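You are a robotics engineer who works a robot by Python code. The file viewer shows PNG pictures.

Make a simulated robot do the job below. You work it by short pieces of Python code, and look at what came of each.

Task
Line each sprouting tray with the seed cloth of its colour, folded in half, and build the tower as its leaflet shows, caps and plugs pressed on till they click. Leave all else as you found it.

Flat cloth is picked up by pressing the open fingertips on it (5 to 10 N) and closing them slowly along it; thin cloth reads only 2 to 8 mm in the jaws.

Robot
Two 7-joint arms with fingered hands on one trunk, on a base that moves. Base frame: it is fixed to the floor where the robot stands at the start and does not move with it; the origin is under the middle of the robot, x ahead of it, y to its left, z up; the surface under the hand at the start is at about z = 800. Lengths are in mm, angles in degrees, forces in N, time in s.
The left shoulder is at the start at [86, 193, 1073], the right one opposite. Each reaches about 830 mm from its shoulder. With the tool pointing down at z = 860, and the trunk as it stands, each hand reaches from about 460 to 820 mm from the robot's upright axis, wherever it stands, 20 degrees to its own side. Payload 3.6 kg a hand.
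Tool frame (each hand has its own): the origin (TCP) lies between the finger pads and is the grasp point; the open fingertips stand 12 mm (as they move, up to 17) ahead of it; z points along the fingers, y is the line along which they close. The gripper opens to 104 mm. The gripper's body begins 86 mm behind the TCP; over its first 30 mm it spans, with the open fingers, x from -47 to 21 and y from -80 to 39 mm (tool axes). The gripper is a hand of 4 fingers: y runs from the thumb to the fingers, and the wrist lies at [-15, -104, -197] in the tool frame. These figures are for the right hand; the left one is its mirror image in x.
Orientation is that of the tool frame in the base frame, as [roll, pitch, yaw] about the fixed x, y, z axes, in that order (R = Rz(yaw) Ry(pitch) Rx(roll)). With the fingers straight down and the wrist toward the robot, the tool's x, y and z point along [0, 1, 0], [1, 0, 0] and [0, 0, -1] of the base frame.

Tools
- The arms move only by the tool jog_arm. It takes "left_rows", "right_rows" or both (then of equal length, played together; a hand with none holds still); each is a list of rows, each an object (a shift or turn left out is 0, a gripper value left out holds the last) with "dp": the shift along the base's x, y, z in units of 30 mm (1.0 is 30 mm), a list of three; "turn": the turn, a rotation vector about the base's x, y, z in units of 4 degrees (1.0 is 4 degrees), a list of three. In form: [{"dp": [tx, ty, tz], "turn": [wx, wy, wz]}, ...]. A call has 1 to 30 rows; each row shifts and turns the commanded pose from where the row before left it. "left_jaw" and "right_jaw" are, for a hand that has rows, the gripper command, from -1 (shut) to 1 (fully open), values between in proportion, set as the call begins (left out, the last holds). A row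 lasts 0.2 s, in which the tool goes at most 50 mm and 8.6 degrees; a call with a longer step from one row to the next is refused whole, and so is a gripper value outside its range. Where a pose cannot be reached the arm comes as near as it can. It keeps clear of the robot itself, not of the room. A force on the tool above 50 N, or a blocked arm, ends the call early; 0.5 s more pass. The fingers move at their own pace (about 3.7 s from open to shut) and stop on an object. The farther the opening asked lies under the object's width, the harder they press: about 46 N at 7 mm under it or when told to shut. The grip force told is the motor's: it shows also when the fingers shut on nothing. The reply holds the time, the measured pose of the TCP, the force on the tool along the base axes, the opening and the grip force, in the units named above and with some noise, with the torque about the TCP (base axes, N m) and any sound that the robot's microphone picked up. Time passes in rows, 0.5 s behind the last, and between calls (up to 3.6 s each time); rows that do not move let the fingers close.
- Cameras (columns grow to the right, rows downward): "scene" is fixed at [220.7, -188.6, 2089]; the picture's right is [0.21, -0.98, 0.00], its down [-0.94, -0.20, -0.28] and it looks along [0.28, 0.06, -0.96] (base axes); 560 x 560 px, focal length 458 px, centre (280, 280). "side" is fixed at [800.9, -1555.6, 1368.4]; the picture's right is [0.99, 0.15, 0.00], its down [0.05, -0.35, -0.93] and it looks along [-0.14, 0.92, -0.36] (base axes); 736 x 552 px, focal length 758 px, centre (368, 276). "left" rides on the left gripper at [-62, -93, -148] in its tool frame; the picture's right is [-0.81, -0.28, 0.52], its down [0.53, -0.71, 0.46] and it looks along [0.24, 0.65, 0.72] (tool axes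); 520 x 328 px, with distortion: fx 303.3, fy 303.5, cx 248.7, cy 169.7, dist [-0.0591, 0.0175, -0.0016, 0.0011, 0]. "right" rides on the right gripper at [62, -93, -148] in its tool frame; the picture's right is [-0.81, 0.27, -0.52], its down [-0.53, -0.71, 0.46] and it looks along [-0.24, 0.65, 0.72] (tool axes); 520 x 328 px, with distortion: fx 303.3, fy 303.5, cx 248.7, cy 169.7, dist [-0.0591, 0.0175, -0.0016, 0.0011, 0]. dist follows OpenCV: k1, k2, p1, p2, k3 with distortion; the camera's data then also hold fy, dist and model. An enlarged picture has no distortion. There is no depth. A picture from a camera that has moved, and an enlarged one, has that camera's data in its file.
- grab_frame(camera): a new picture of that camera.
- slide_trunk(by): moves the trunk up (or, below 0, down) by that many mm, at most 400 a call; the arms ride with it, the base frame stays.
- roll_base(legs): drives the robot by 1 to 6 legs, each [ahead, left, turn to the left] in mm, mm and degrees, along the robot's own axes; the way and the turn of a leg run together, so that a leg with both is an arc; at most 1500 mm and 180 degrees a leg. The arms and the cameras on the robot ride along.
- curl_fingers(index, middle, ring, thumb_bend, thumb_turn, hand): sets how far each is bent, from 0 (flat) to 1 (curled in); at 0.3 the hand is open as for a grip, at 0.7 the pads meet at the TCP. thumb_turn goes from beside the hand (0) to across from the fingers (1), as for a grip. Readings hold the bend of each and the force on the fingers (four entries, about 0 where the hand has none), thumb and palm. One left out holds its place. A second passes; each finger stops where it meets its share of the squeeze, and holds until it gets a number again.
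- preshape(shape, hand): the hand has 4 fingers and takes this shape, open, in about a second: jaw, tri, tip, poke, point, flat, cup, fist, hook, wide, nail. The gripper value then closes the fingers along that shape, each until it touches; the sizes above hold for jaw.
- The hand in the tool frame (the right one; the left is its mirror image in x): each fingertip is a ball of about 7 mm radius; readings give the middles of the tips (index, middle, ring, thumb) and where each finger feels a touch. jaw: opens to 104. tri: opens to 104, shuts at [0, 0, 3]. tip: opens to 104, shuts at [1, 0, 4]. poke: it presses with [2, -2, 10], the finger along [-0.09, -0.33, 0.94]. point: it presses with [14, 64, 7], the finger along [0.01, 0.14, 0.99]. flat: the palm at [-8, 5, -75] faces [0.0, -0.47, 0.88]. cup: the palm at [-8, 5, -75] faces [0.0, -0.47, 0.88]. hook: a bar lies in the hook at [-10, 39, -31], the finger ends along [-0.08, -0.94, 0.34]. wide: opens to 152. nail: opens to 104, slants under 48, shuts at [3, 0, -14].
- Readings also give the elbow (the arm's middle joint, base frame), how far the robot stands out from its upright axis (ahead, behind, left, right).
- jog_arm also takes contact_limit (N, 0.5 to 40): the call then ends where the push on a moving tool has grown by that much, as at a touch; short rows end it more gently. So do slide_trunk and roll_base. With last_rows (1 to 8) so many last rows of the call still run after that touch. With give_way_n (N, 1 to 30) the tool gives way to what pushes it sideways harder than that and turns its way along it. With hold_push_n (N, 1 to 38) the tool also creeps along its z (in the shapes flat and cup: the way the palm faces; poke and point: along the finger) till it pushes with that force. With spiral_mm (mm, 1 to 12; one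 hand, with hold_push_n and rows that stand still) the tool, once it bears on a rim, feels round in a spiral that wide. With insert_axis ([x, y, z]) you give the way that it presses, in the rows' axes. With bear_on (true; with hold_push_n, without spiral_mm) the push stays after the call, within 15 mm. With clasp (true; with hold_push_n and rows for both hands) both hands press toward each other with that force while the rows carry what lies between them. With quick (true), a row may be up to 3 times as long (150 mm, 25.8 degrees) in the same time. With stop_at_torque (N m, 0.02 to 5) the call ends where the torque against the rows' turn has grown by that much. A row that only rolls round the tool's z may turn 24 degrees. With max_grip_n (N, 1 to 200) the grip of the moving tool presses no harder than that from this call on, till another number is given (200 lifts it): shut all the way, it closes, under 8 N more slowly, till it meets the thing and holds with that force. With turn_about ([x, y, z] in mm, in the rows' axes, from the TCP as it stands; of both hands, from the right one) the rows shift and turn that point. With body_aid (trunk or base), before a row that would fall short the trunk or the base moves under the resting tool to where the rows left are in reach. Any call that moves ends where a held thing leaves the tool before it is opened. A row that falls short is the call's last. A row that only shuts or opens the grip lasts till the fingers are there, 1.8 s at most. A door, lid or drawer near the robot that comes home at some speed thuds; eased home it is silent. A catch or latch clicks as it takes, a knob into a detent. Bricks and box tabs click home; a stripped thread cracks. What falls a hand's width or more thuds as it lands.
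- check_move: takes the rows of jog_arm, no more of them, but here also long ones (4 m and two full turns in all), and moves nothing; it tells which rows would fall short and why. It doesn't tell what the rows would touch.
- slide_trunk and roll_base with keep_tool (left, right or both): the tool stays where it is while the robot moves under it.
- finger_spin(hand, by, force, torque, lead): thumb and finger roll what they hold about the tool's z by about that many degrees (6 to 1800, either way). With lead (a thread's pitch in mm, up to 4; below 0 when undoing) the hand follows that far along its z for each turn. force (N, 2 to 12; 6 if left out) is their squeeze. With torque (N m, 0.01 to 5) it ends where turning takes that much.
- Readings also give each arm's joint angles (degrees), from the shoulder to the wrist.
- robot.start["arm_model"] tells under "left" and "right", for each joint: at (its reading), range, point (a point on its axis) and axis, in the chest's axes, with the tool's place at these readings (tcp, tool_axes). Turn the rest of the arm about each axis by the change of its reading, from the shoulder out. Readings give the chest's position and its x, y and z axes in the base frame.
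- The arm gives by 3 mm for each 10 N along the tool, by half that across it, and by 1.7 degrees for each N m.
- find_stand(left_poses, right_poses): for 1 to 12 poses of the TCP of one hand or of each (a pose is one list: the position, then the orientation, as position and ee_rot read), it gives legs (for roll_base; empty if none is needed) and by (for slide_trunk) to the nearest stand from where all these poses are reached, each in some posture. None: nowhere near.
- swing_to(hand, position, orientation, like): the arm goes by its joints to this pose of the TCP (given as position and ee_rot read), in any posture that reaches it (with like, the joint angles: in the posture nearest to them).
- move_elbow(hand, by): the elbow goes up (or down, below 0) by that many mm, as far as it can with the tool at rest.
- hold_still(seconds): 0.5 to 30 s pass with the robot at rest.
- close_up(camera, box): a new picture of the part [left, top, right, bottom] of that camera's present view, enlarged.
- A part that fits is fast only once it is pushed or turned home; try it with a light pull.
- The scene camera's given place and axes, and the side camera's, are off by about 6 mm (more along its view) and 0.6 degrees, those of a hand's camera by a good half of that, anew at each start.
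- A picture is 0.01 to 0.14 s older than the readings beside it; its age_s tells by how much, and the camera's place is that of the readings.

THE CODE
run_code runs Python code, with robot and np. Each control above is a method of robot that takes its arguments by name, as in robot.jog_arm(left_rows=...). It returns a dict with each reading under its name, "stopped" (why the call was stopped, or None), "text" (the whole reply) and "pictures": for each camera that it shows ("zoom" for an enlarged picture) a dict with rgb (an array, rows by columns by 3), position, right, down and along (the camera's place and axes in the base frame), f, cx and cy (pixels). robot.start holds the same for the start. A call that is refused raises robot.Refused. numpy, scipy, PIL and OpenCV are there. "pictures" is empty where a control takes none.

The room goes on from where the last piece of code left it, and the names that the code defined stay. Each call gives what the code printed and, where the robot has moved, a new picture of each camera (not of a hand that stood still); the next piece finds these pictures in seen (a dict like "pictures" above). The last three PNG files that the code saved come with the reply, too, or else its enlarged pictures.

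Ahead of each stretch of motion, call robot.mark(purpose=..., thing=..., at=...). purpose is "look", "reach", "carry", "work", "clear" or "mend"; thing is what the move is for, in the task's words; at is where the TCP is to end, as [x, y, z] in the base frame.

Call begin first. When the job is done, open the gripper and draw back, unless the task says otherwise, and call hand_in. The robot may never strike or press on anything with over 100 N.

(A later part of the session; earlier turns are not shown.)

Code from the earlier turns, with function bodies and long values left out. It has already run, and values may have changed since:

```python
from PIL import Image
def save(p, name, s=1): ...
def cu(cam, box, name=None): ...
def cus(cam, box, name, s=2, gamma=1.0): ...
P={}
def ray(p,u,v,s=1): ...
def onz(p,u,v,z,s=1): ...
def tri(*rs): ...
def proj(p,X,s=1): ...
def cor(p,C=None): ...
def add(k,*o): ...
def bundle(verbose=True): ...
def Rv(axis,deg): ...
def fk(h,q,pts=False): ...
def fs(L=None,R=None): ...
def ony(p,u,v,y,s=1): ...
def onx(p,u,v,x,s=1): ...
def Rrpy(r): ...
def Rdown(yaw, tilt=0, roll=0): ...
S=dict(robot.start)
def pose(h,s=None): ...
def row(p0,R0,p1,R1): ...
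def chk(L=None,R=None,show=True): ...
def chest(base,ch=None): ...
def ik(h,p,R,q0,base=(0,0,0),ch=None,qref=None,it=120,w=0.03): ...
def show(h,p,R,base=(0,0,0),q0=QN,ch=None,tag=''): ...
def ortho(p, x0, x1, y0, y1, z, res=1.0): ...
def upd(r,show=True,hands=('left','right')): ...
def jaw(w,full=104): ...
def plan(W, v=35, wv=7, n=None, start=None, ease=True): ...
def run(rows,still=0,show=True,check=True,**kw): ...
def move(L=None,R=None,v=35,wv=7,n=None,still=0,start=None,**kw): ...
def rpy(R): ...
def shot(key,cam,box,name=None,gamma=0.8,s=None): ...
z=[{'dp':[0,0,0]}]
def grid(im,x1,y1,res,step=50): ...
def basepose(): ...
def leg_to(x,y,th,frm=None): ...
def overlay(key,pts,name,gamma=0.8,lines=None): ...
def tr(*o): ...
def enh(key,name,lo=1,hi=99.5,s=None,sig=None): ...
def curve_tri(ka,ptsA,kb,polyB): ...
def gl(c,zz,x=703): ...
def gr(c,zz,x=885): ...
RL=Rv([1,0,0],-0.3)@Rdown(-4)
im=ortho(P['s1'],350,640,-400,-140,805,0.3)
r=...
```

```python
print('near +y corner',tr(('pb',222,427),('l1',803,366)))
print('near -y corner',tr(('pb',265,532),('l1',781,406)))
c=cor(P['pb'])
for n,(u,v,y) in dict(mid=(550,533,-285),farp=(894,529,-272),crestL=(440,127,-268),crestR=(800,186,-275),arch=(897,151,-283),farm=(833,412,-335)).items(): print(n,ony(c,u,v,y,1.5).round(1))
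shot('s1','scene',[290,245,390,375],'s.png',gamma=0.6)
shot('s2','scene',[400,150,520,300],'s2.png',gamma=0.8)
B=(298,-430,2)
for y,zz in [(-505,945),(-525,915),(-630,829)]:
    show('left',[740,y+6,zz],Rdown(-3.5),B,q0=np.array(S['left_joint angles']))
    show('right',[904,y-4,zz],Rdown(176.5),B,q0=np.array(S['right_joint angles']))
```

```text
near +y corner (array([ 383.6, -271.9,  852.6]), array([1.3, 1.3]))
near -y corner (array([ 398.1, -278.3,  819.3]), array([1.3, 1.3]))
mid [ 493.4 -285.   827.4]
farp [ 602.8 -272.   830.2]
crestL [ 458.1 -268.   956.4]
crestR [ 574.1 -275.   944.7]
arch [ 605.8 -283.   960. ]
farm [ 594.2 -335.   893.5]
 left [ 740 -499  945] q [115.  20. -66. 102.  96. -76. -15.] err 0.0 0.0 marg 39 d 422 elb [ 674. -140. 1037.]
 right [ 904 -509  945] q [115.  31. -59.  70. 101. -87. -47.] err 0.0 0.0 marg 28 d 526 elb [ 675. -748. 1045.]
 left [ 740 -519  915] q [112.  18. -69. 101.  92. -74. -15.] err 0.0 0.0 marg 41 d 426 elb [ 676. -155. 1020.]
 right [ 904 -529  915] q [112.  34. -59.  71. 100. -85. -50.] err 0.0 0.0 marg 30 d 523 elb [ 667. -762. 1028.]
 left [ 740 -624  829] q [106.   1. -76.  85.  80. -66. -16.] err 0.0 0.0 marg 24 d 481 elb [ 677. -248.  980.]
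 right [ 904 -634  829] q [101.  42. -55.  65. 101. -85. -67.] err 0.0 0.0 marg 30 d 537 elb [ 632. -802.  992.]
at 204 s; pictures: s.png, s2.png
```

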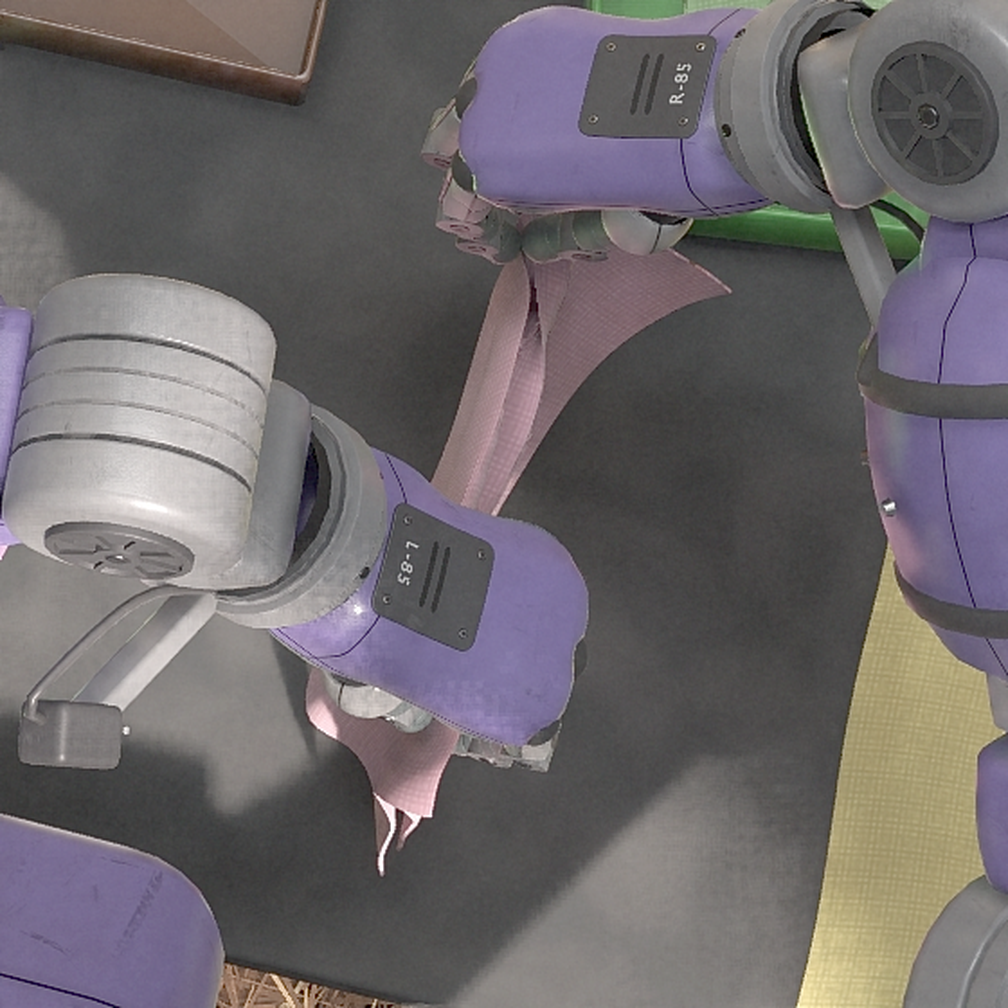

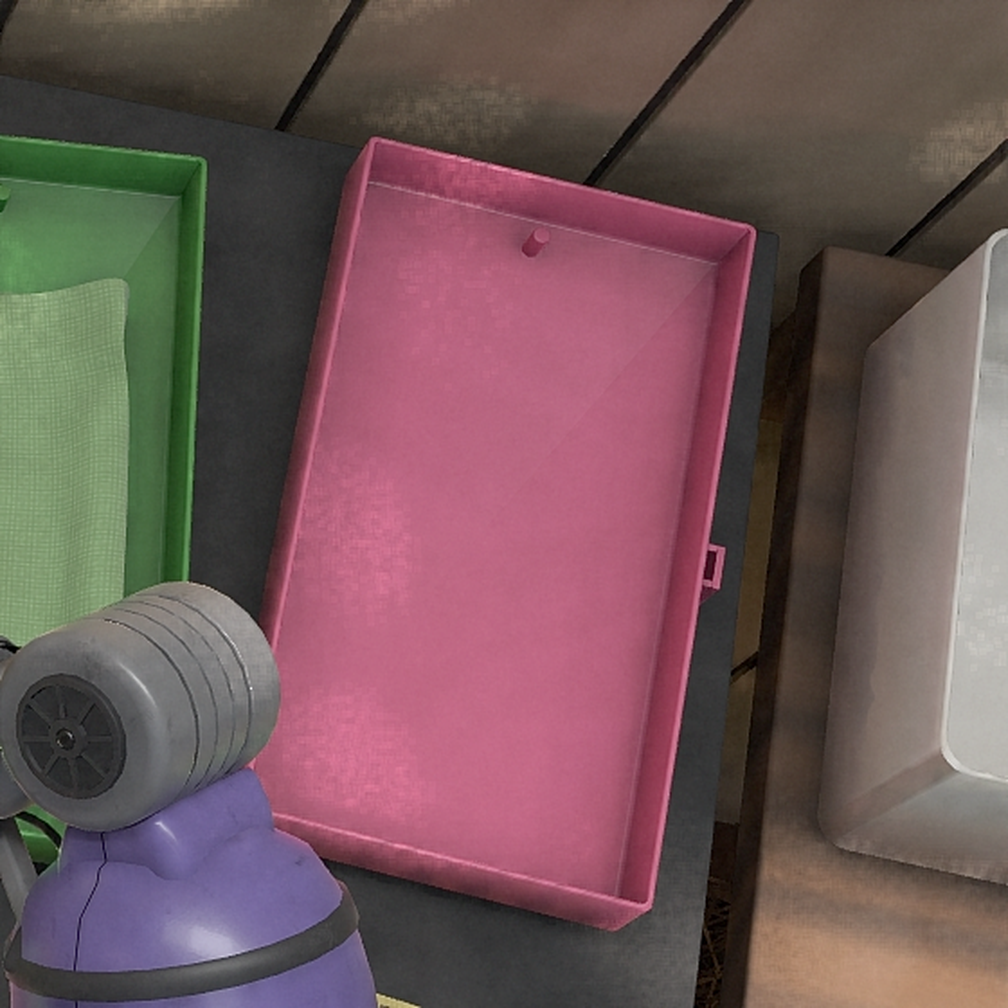

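```python
print('flare',tr(('pb',833,412),('s1',732,292)))
robot.mark(purpose='carry',thing='pink seed cloth',at=[738,-532,985])
r=move(L=[([432,-264,985],Rdown(-7))],R=[([598,-286,987],Rdown(173,18))],n=6,left_jaw=jaw(1),right_jaw=jaw(1),show=False)
r=robot.roll_base(legs=[leg_to(296,-428,2)]); upd(r)
shot('pb','side',[300,230,560,430],'sd.png')
shot('s1','scene',[390,150,530,310],'s.png',gamma=0.7)
shot('r1','right',[0,0,520,328],'r.png',gamma=0.7)
```

```text
flare (array([ 597.5, -352.6,  900.5]), array([0.3, 0.3]))
left [ 683.1 -489.9  984.7] [179.9  -0.1  -3.6] F [ 0.2 -0.2  0.1] T [0.04, -0.03, 0.02] w 0.0 g 15.5 ff [0.0, 0.1, 0.0, 0.0, 0.1, 0.0] q [115, 12, -59, 99, 92, -83, -10] elb [640.0, -142.0, 1040.0]
right [ 850.3 -501.6  986.6] [161.8  -0.2 176.7] F [-0.2 -0.8 -0.7] T [0.16, 0.04, 0.01] w 4.6 g 15.8 ff [0.0, 0.0, 0.0, 0.1, 0.1, 0.0] q [105, 34, -36, 70, 104, -91, -52] elb [609.0, -728.0, 1006.0]
t 212.2 base [253.4, -387.4, 1.6] chest [320.9, -385.5, 1084.8] stopped stopped in leg 1: the robot was blocked (the scanner: something stands in the base's way); the commanded pose is now the measured one
  >> stops so far 1
  >> stopped in leg 1 the robot was blocked (the scanner: something stands in the base's way); the commanded pose is now the measured one
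at 212 s; pictures: scene, right, left, side, sd.png, s.png, r.png
```

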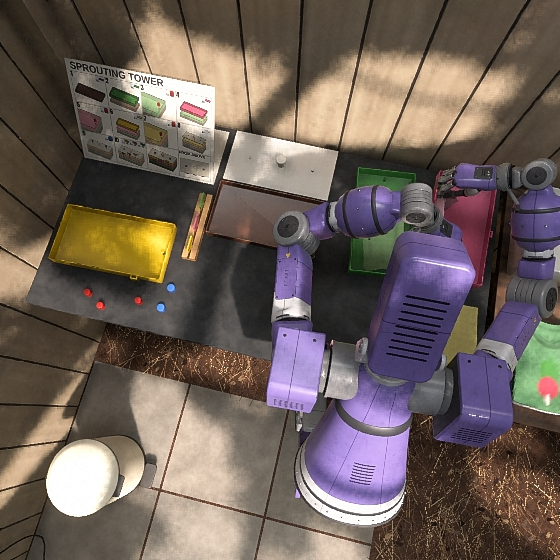

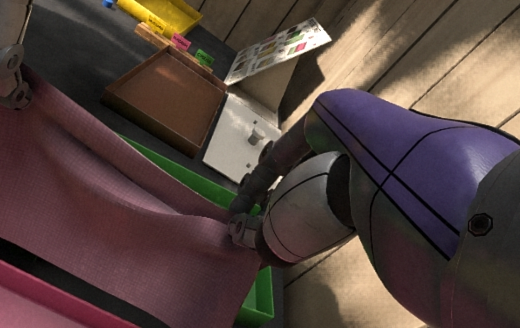

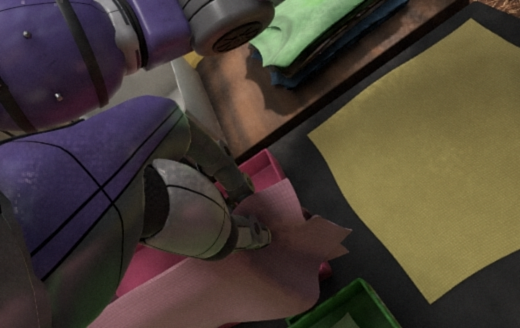

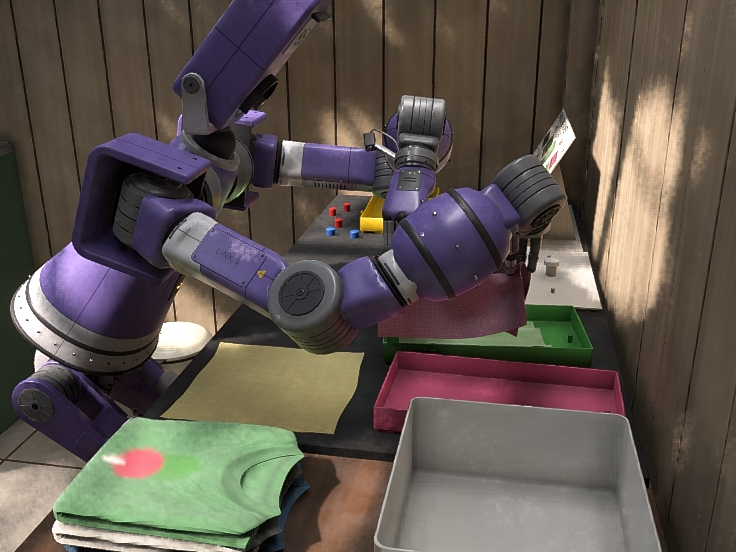

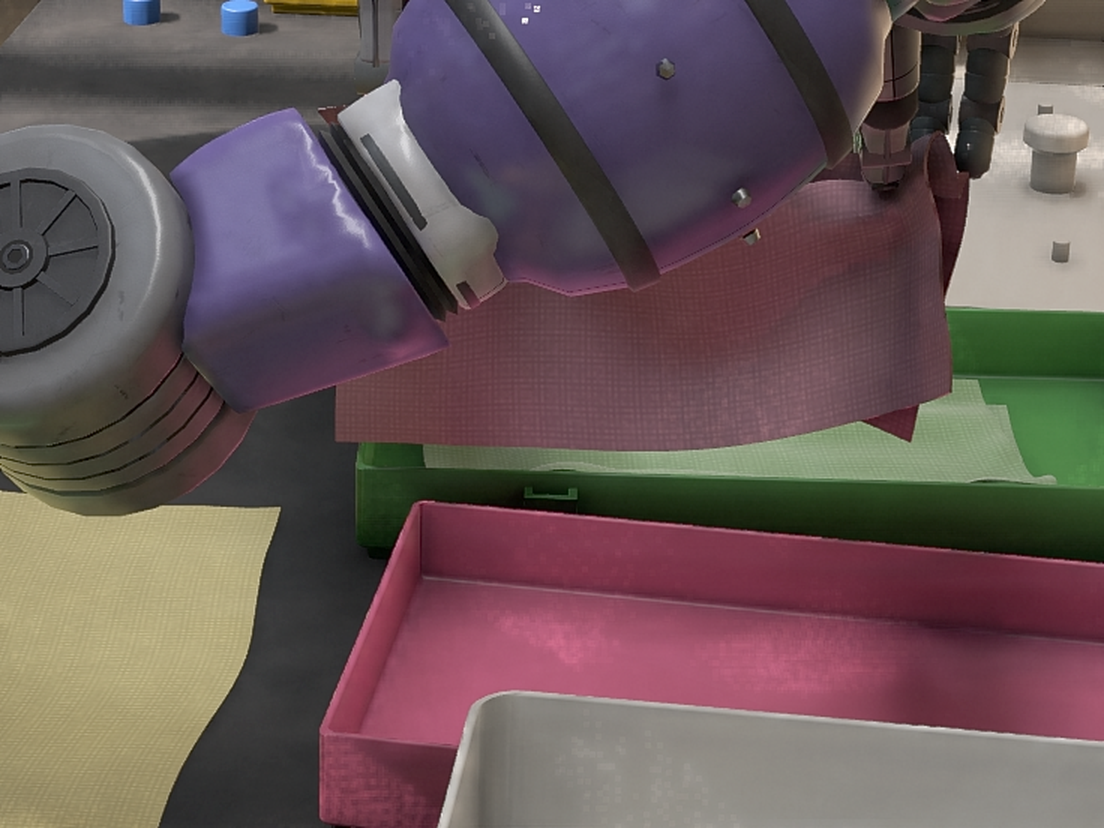

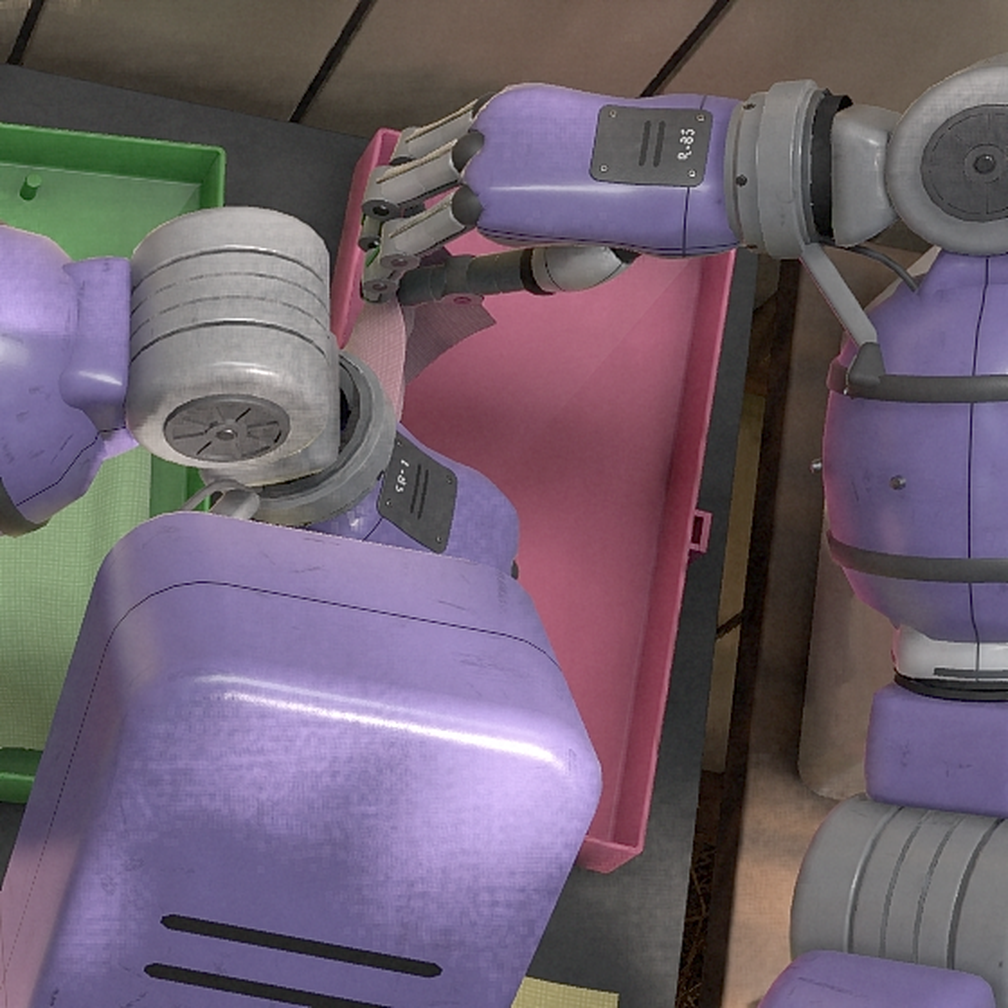

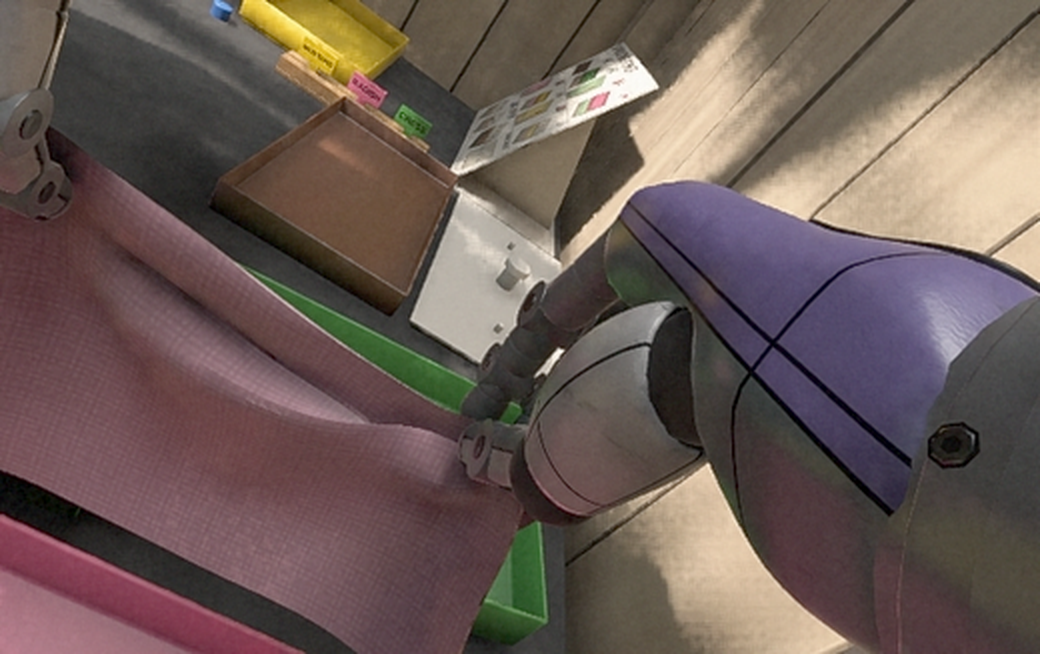

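```python
print('flare',tr(('pb',951,392),('s1',497,322)))
c=cor(P['pb'])
for n,(u,v,y) in dict(near=(337,441,-497),mid=(600,450,-510),farp=(912,441,-490)).items(): print(n,ony(c,u,v,y,1.5).round(1))
Lp=[([735,-524,975],Rdown(-3.5)),([735,-524,936],Rdown(-3.5)),([734,-535,921],Rdown(-3.5)),([734,-536,900],Rdown(-3.5)),([732,-562,880],Rdown(-3.5)),([730,-592,852],Rdown(-3.5)),([729,-612,830],Rdown(-3.5))]
Rp=[([901,-535,975],Rdown(176.5,22)),([901,-535,930],Rdown(176.5,22)),([900,-548,915],Rdown(176.5,22)),([900,-564,900],Rdown(176.5,20)),([898,-590,880],Rdown(176.5,15)),([896,-616,852],Rdown(176.5,8)),([895,-630,830],Rdown(176.5,5))]
chk(Lp,Rp)
B=basepose()
for p,R in Rp: show('right',p,R,B,q0=np.array(S['right_joint angles']))
```

```text
flare (array([ 872.1, -556.9,  925.2]), array([0.1, 0.1]))
near [ 652.3 -497.   863.5]
mid [ 751.3 -510.   872.9]
farp [ 864. -490.  875.]
every row is in reach
left fingertips at the last pose, as now bent (base frame): [[722.0, -626.0, 827.0], [739.0, -618.0, 824.0], [756.0, -617.0, 830.0], [727.0, -610.0, 827.0]]
right fingertips at the last pose, as now bent (base frame): [[889.0, -618.0, 827.0], [906.0, -623.0, 828.0], [923.0, -627.0, 831.0], [892.0, -632.0, 830.0]]
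 right [ 901 -535  975] q [112.  30. -41.  45. 108. -94. -68.] err 0.0 0.0 marg 21 d 577 elb [ 628. -707. 1036.]
 right [ 901 -535  930] q [107.  30. -40.  46. 107. -91. -72.] err 0.0 0.0 marg 24 d 575 elb [ 623. -708. 1011.]
 right [ 900 -548  915] q [106.  30. -39.  45. 107. -92. -74.] err 0.0 0.0 marg 23 d 577 elb [ 620. -712. 1006.]
 right [ 900 -564  900] q [106.  31. -41.  42. 106. -93. -77.] err 0.0 0.0 marg 22 d 581 elb [ 619. -715. 1007.]
 right [ 898 -590  880] q [107.  32. -45.  40. 105. -93. -80.] err 0.0 0.0 marg 22 d 583 elb [ 617. -720. 1011.]
 right [ 896 -616  852] q [107.  34. -50.  39. 102. -93. -82.] err 0.0 0.0 marg 22 d 585 elb [ 615. -724. 1012.]
 right [ 895 -630  830] q [107.  33. -51.  38. 100. -92. -85.] err 0.0 0.0 marg 23 d 587 elb [ 615. -723. 1008.]
at 212 s; pictures: scene, side
```

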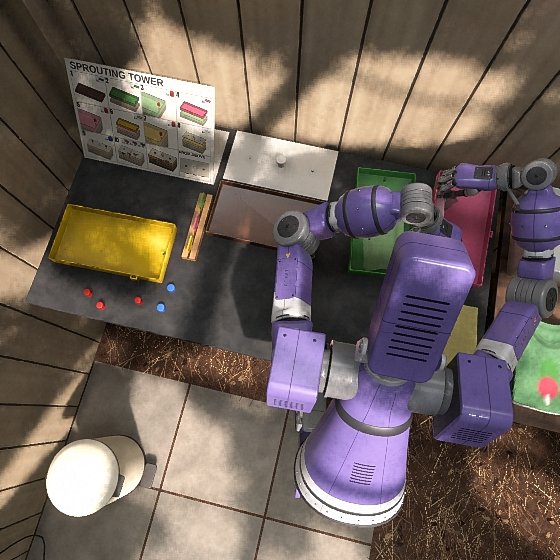

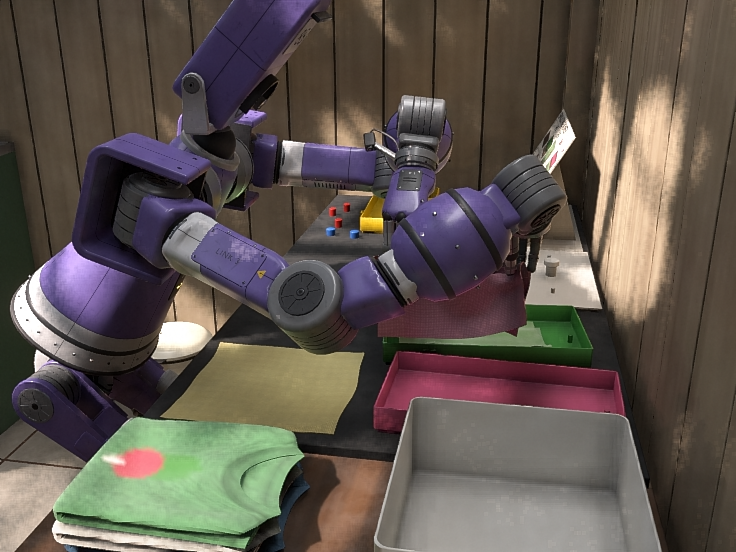

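```python
robot.mark(purpose='carry',thing='pink seed cloth',at=[734,-538,903])
Lp=[([735,-526,976],Rdown(-3.5)),([735,-526,938],Rdown(-3.5)),([734,-537,922],Rdown(-3.5)),([734,-538,903],Rdown(-3.5))]
Rp=[([897,-492,978],Rdown(178,24)),([897,-493,940],Rdown(178,28)),([898,-540,918],Rdown(177,33)),([893,-578,899],Rdown(176,29))]
c=chk(Lp,Rp)
if 'every row' in c['text']:
    r=move(L=Lp,R=Rp,v=14,left_jaw=jaw(1),right_jaw=jaw(1))
    shot('pb','side',[350,280,600,440],'sd.png',gamma=0.6)
    shot('l1','left',[100,100,450,328],'l.png',gamma=0.6)
    shot('r1','right',[0,60,400,328],'r.png',gamma=0.6)
```

```text
every row is in reach
left fingertips at the last pose, as now bent (base frame): [[727.0, -552.0, 900.0], [744.0, -544.0, 897.0], [761.0, -543.0, 903.0], [732.0, -536.0, 900.0]]
right fingertips at the last pose, as now bent (base frame): [[887.0, -566.0, 901.0], [904.0, -571.0, 900.0], [921.0, -576.0, 901.0], [890.0, -580.0, 898.0]]
left [ 734.1 -538.3  902.5] [179.9  -0.2  -3.6] F [ 0.1 -0.7  0.2] T [0.1, 0.01, -0.01] w 0.0 g 15.8 ff [0.1, 0.0, 0.0, 0.0, 0.0, 0.0] q [109, 4, -64, 83, 85, -77, -22] elb [638.0, -188.0, 1004.0]
right [ 893.  -577.9  899.2] [151.    0.2 176. ] F [ 0.6 -1.4 -1. ] T [0.24, 0.05, 0.06] w 4.6 g 15.8 ff [0.0, 0.1, 0.0, 0.0, 0.1, 0.0] q [102, 30, -30, 39, 106, -96, -81] elb [611.0, -717.0, 991.0]
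t 216.3 base [253.4, -387.4, 1.6] chest [320.9, -385.5, 1084.8] stopped None
  >> left joints allow a turn about the tool's z of [60.0, -140.0]
  >> right joints allow a turn about the tool's z of [210.0, -10.0]
  >> stops so far 1
at 216 s; pictures: scene, right, left, side, sd.png, l.png, r.png
```

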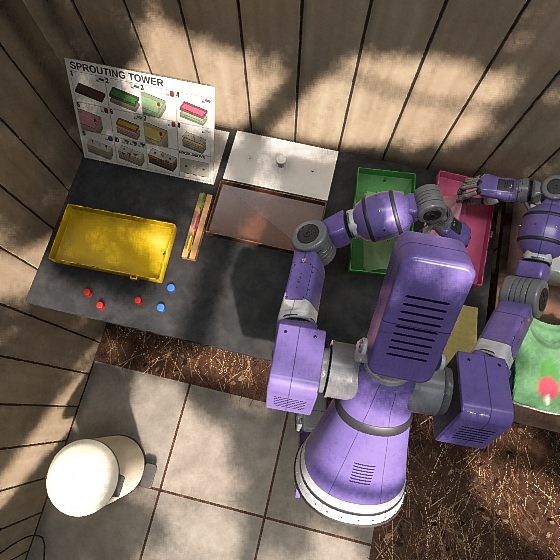

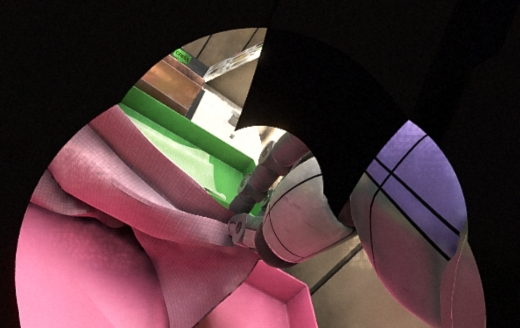

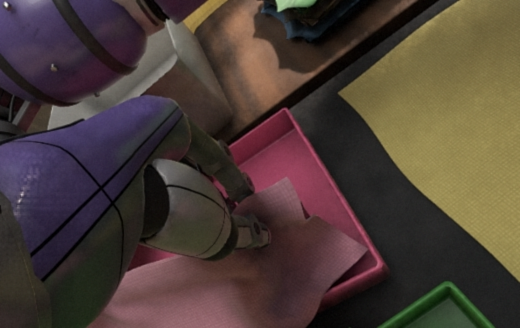

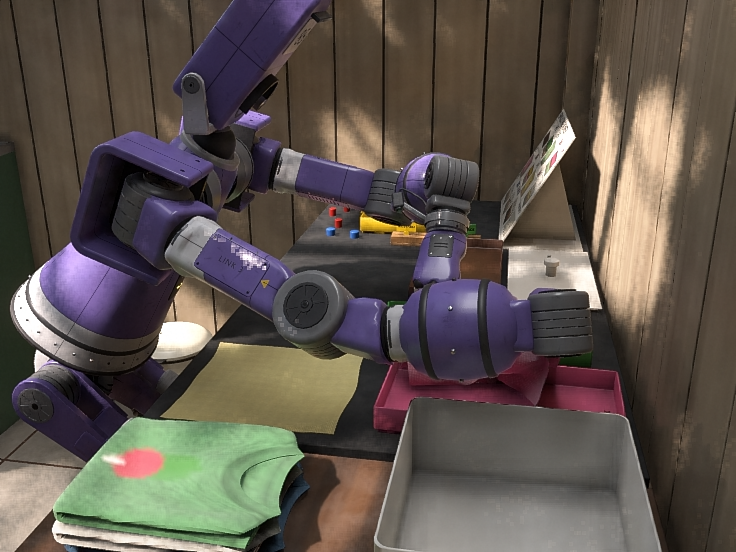

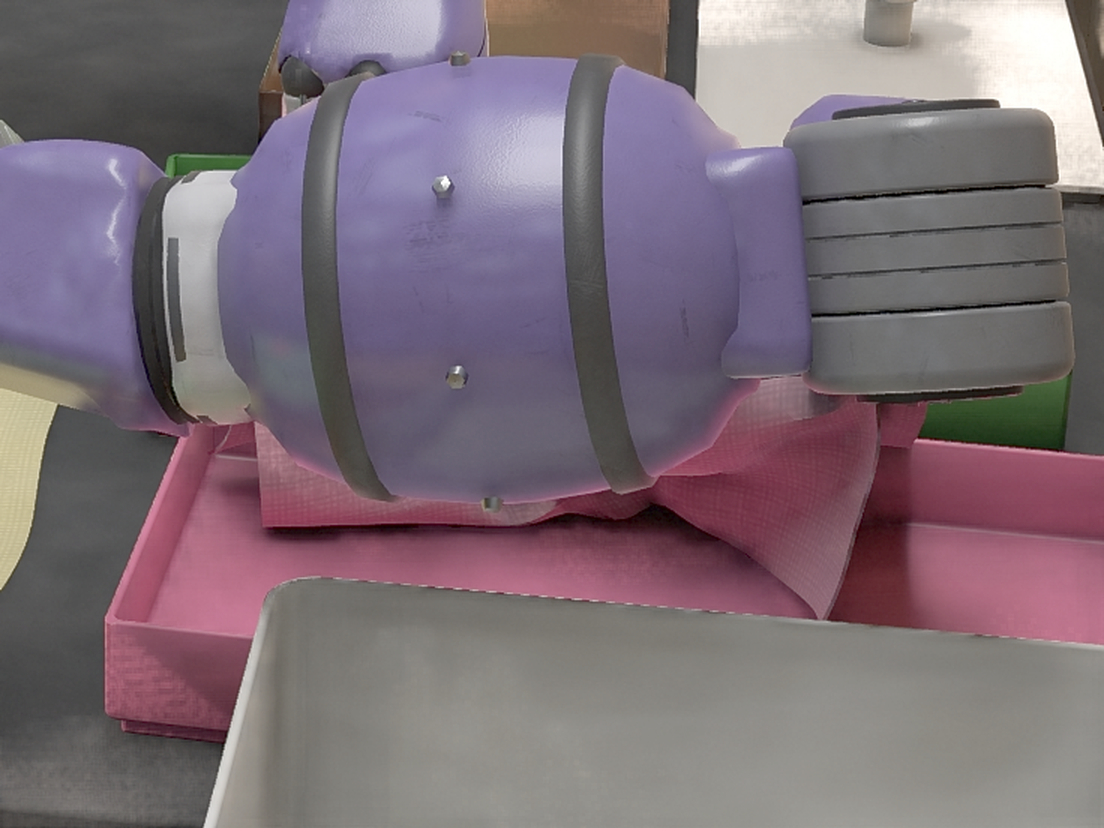

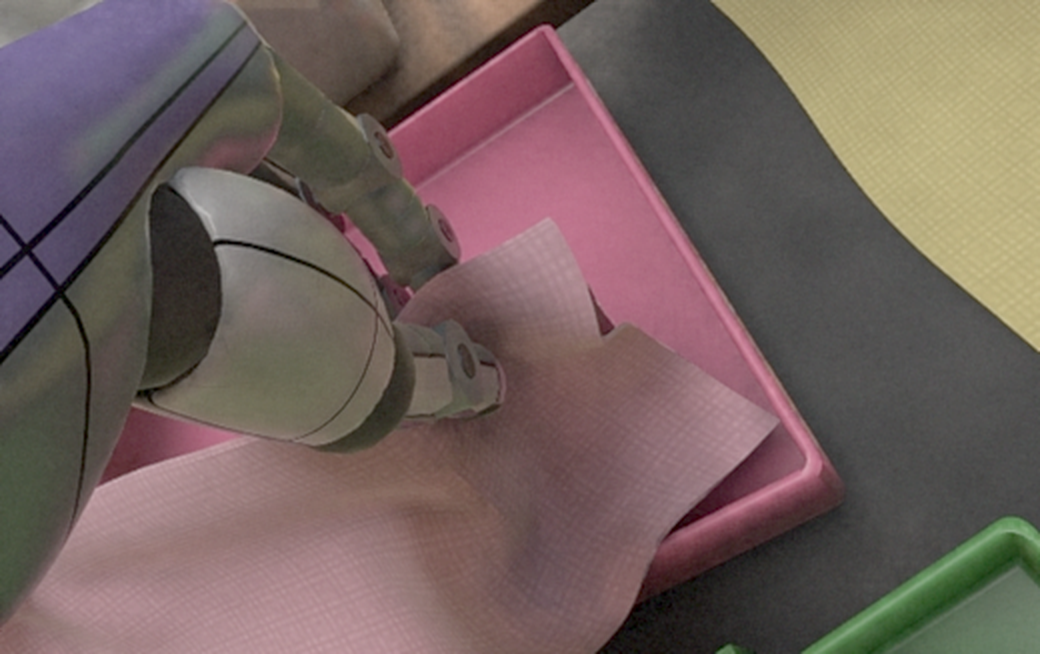

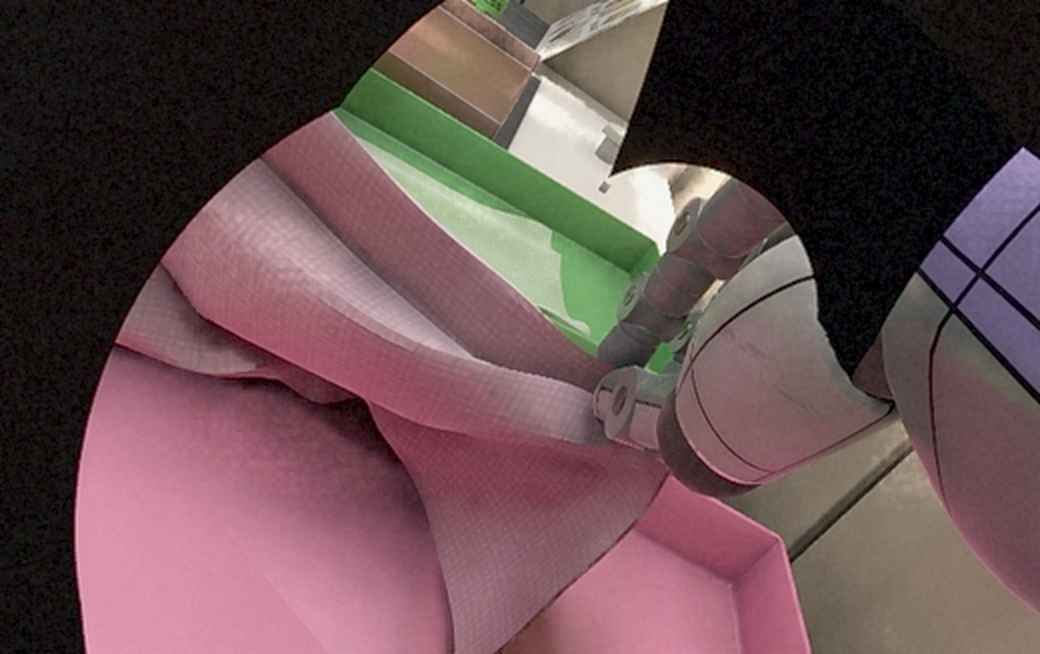

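```python
shot('s1','scene',[420,160,510,250],'s.png',gamma=0.7)
c=cor(P['pb'])
for y in (-585,-600,-615): print('tip',ony(c,822,622,y,1.5).round(1))
print('mid',onz(c,650,505,811,1.5).round(1),'near belly',onz(c,262,526,815,1.5).round(1),onz(c,520,524,815,1.5).round(1))
print('far top corner',ony(c,911,447,-520,1.5).round(1))
print('near top corner', ony(cor(P['l1']),780,421,-520,2).round(1), onz(cor(P['l1']),780,421,820,2).round(1))
```

```text
tip [ 892.6 -585.   810.4]
tip [ 891.2 -600.   819. ]
tip [ 889.8 -615.   827.6]
mid [ 837.9 -515.1  811. ] near belly [ 708.1 -557.   815. ] [ 794.2 -542.6  815. ]
far top corner [ 922.7 -520.   842.5]
near top corner [ 687.8 -520.   816.8] [ 687.7 -518.9  820. ]
at 216 s; pictures: s.png
```

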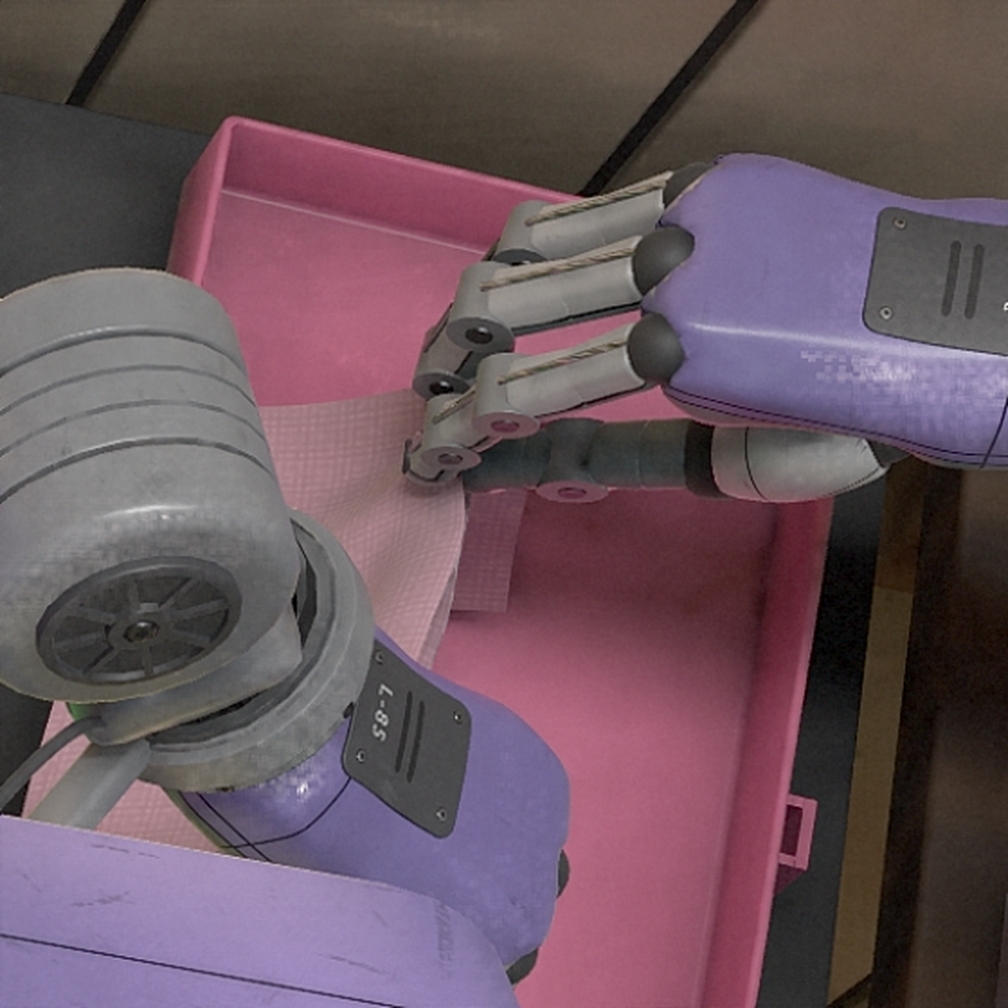

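```python
print(tr(('pb',822,622),('s1',506,611)))
B=basepose()
def camgap(h,p,R,q0):
    s=ik(h,p,R,q0,B,None,qref=q0); sx=1 if h=='right' else -1
    w=np.array(p)+R@np.array([-15*sx,-104,-197]); cm=np.array(p)+R@np.array([62*sx,-93,-148]); u=s['elbow']-w; u/=np.linalg.norm(u); d=cm-w
    return round(d@u),round(np.linalg.norm(d-(d@u)*u))
q0=np.array(S['right_joint angles'])
for p,R in [([893,-578,899],Rdown(176,29)),([897,-508,884],Rdown(172,29)),([892,-632,830],Rdown(172,5)),([892,-632,830],Rdown(165,5))]:
    show('right',p,R,B,q0=q0); print(camgap('right',p,R,q0))
```

```text
(array([ 889.4, -611.4,  825.1]), array([0.9, 0.9]))
 right [ 893 -578  899] q [101.  32. -32.  40. 109. -95. -81.] err 0.0 0.0 marg 20 d 583 elb [ 610. -722.  989.]
(83, 39)
 right [ 897 -508  884] q [ 93.  29. -30.  56. 105. -83. -70.] err 0.0 0.0 marg 32 d 557 elb [ 602. -709.  951.]
(75, 53)
 right [ 892 -632  830] q [103.  37. -49.  46. 100. -89. -78.] err 0.0 0.0 marg 26 d 575 elb [ 602. -741.  997.]
(78, 48)
 right [ 892 -632  830] q [ 99.  40. -46.  54.  98. -84. -68.] err 0.0 0.0 marg 31 d 561 elb [ 587. -756.  985.]
(75, 53)
at 216 s; pictures: none, as the robot has not moved
```

```python
c=cor(P['pb'])
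rim=[onz(c,u,v,907,1.5) for u,v in [(330,577),(700,603),(1100,643)]]; print(np.round(rim))
def foregap(p,R,elb):
    w=np.array(p)+R@np.array([-15,-104,-197]); best=1e9
    for t,rad in [(0,45),(0.2,40),(0.3,56),(0.45,60),(0.6,54),(0.75,38),(1,48)]:
        X=w+(np.array(elb)-w)*t
        if 715<X[0]<990:
            yr=np.interp(X[0],[r[0] for r in rim],[r[1] for r in rim])
            best=min(best,np.hypot(max(0,X[1]-yr),X[2]-907)-rad)
    return round(best)
Rp=[([895,-545,903],Rdown(175,31)),([897,-513,898],Rdown(175,31)),([897,-512,877],Rdown(175,29)),([896,-560,879],Rdown(174,24)),([893,-603,876],Rdown(173,18))]
q=np.array(S['right_joint angles'])
for p,R in Rp:
    s=ik('right',p,R,q,B,None,qref=q); q=s['q']; print(p,s['q'].round(),s['elbow'].round(),foregap(p,R,s['elbow']),foregap(p,R,s['elbow']+[0,-20,45]))
```

```text
[[ 745. -749.  907.]
 [ 845. -748.  907.]
 [ 949. -753.  907.]]
[895, -545, 903] [ 98.  30. -30.  47. 109. -91. -76.] [ 608. -716.  973.] 34 52
[897, -513, 898] [ 96.  28. -30.  50. 107. -87. -74.] [ 610. -705.  964.] 35 50
[897, -512, 877] [ 96.  28. -31.  50. 106. -87. -75.] [ 609. -702.  959.] 28 42
[896, -560, 879] [ 99.  32. -35.  47. 106. -89. -76.] [ 606. -722.  977.] 34 53
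[893, -603, 876] [102.  36. -41.  46. 106. -91. -77.] [ 602. -739.  995.] 48 68
at 216 s; pictures: none, as the robot has not moved
```

```python
robot.mark(purpose='work',thing='pink seed cloth',at=[895,-580,877])
r=move(R=[([895,-545,904],Rdown(175,31)),([897,-514,899],Rdown(175,31)),([897,-512,876],Rdown(175,30))],v=16,right_jaw=jaw(1))
shot('pb','side',[350,280,600,440],'sd.png',gamma=0.6)
shot('s1','scene',[420,160,510,250],'s.png',gamma=0.7)
shot('r1','right',[0,60,400,328],'r.png',gamma=0.6)
```

```text
right [ 896.5 -512.4  875.7] [149.8  -0.3 175.1] F [-0.4 -1.6 -0.3] T [0.19, 0.06, 0.08] w 4.6 g 16.4 ff [0.0, 0.0, 0.0, 0.0, 0.0, 0.0] q [96, 27, -32, 47, 107, -87, -77] elb [608.0, -700.0, 962.0]
t 218.3 base [253.4, -387.4, 1.6] chest [320.9, -385.5, 1084.8] stopped None
  >> right joints allow a turn about the tool's z of [120.0, -10.0]
  >> stops so far 1
at 218 s; pictures: scene, right, side, sd.png, s.png, r.png
```

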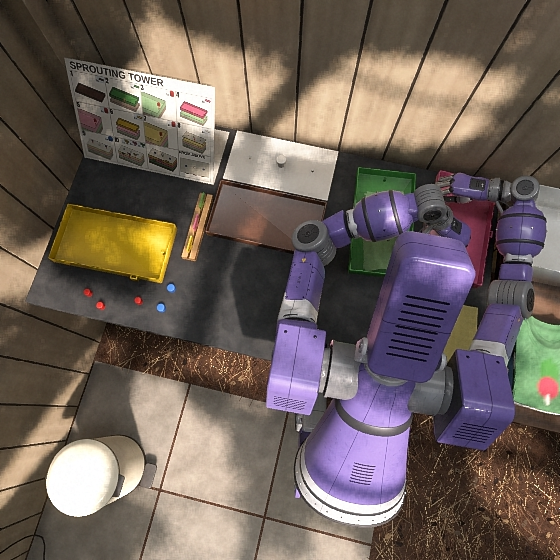

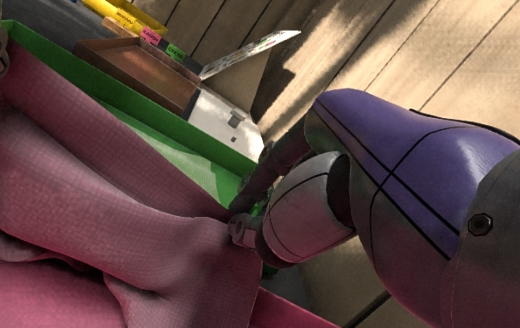

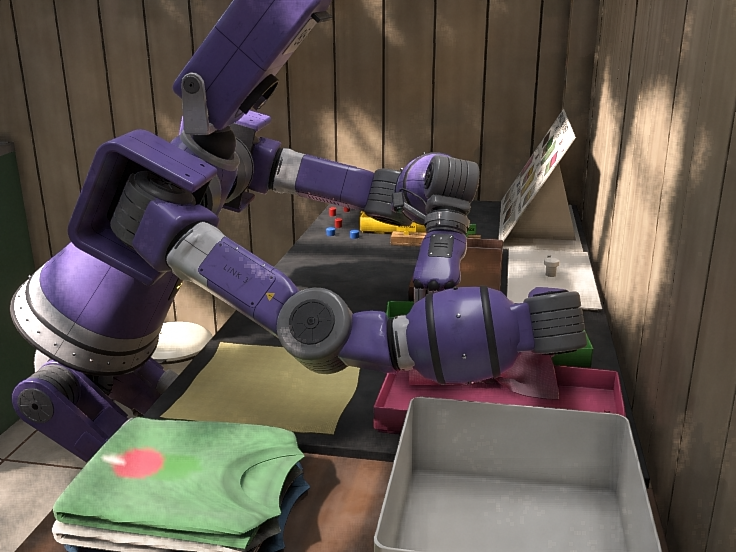

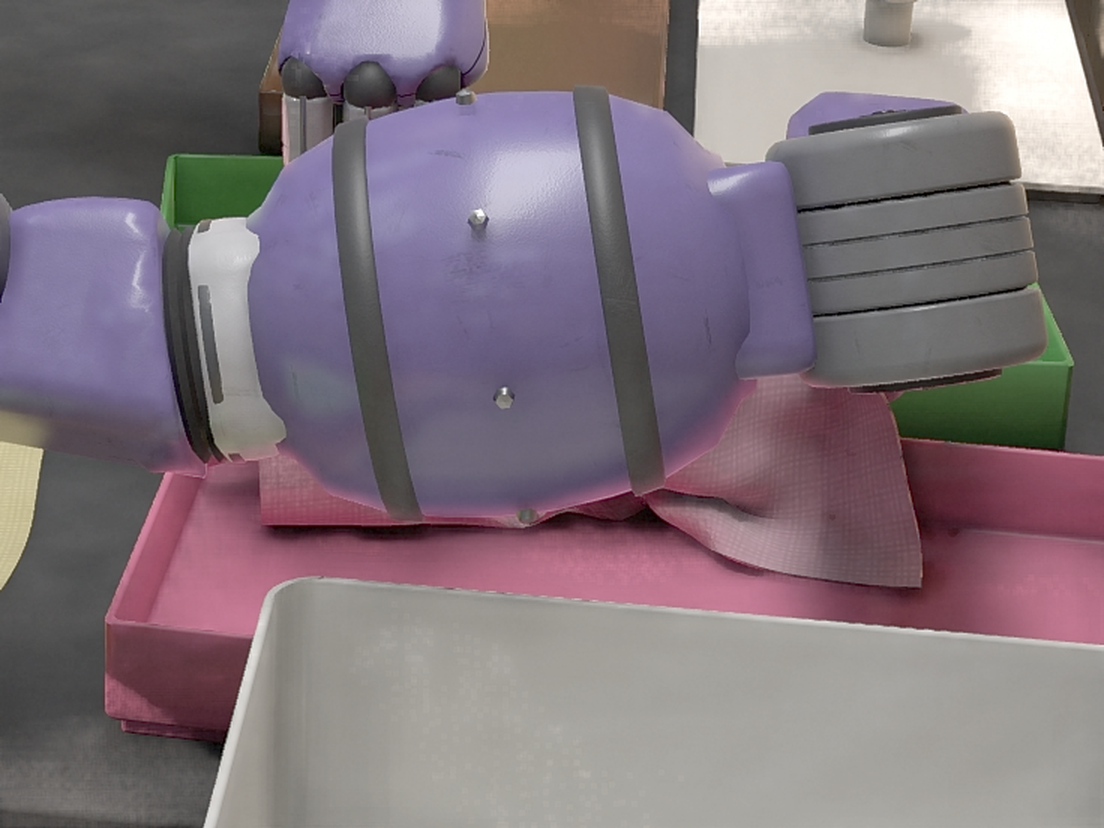

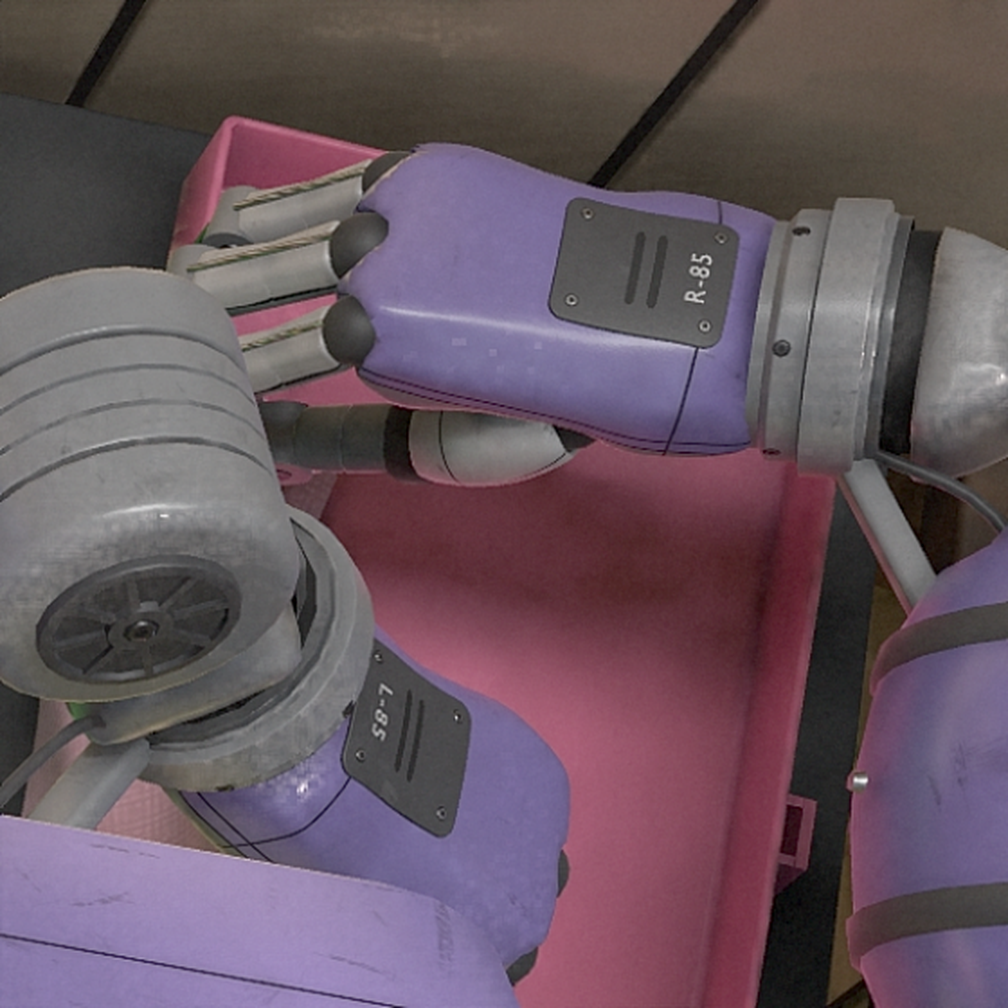

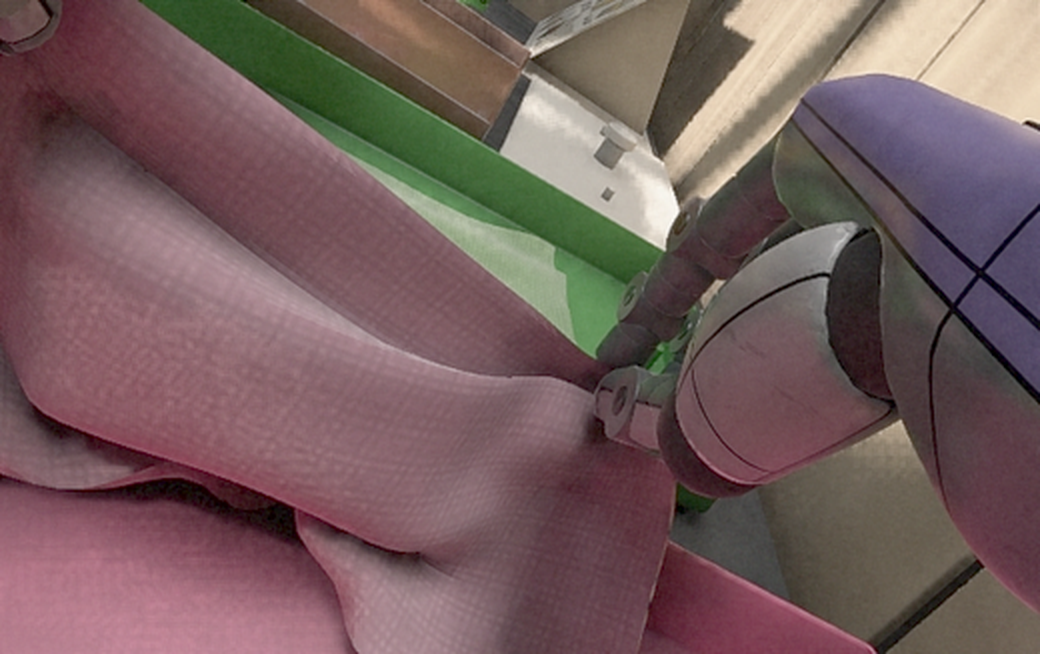

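```python
r=move(L=[([734,-545,900],Rdown(-3.5)),([733,-568,880],Rdown(-3.5))],R=[([896,-560,874],Rdown(174,25)),([891,-618,878],Rdown(172,17))],v=14,left_jaw=jaw(1),right_jaw=jaw(1))
shot('pb','side',[350,280,600,440],'sd.png',gamma=0.6)
shot('s1','scene',[420,160,510,250],'s.png',gamma=0.7)
shot('r1','right',[0,60,400,328],'r.png',gamma=0.6)
```

```text
left [ 732.7 -567.4  880.6] [179.9  -0.2  -3.6] F [ 1.1 -0.6 -0.1] T [0.05, 0.05, -0.04] w 0.0 g 15.9 ff [0.0, 0.1, 0.1, 0.1, 0.0, 0.0] q [108, 0, -68, 79, 83, -73, -23] elb [636.0, -211.0, 999.0]
right [ 891.8 -618.2  878. ] [163.3   0.4 171.9] F [ 0.1 -0.6 -0.3] T [0.15, 0.09, 0.09] w 4.6 g 15.7 ff [0.0, 0.1, 0.0, 0.1, 0.0, 0.0] q [101, 35, -34, 45, 100, -94, -77] elb [600.0, -737.0, 993.0]
t 221.1 base [253.4, -387.4, 1.6] chest [320.9, -385.5, 1084.8] stopped None
  >> left joints allow a turn about the tool's z of [50.0, -130.0]
  >> right joints allow a turn about the tool's z of [210.0, -10.0]
  >> stops so far 1
at 221 s; pictures: scene, right, left, side, sd.png, s.png, r.png
```

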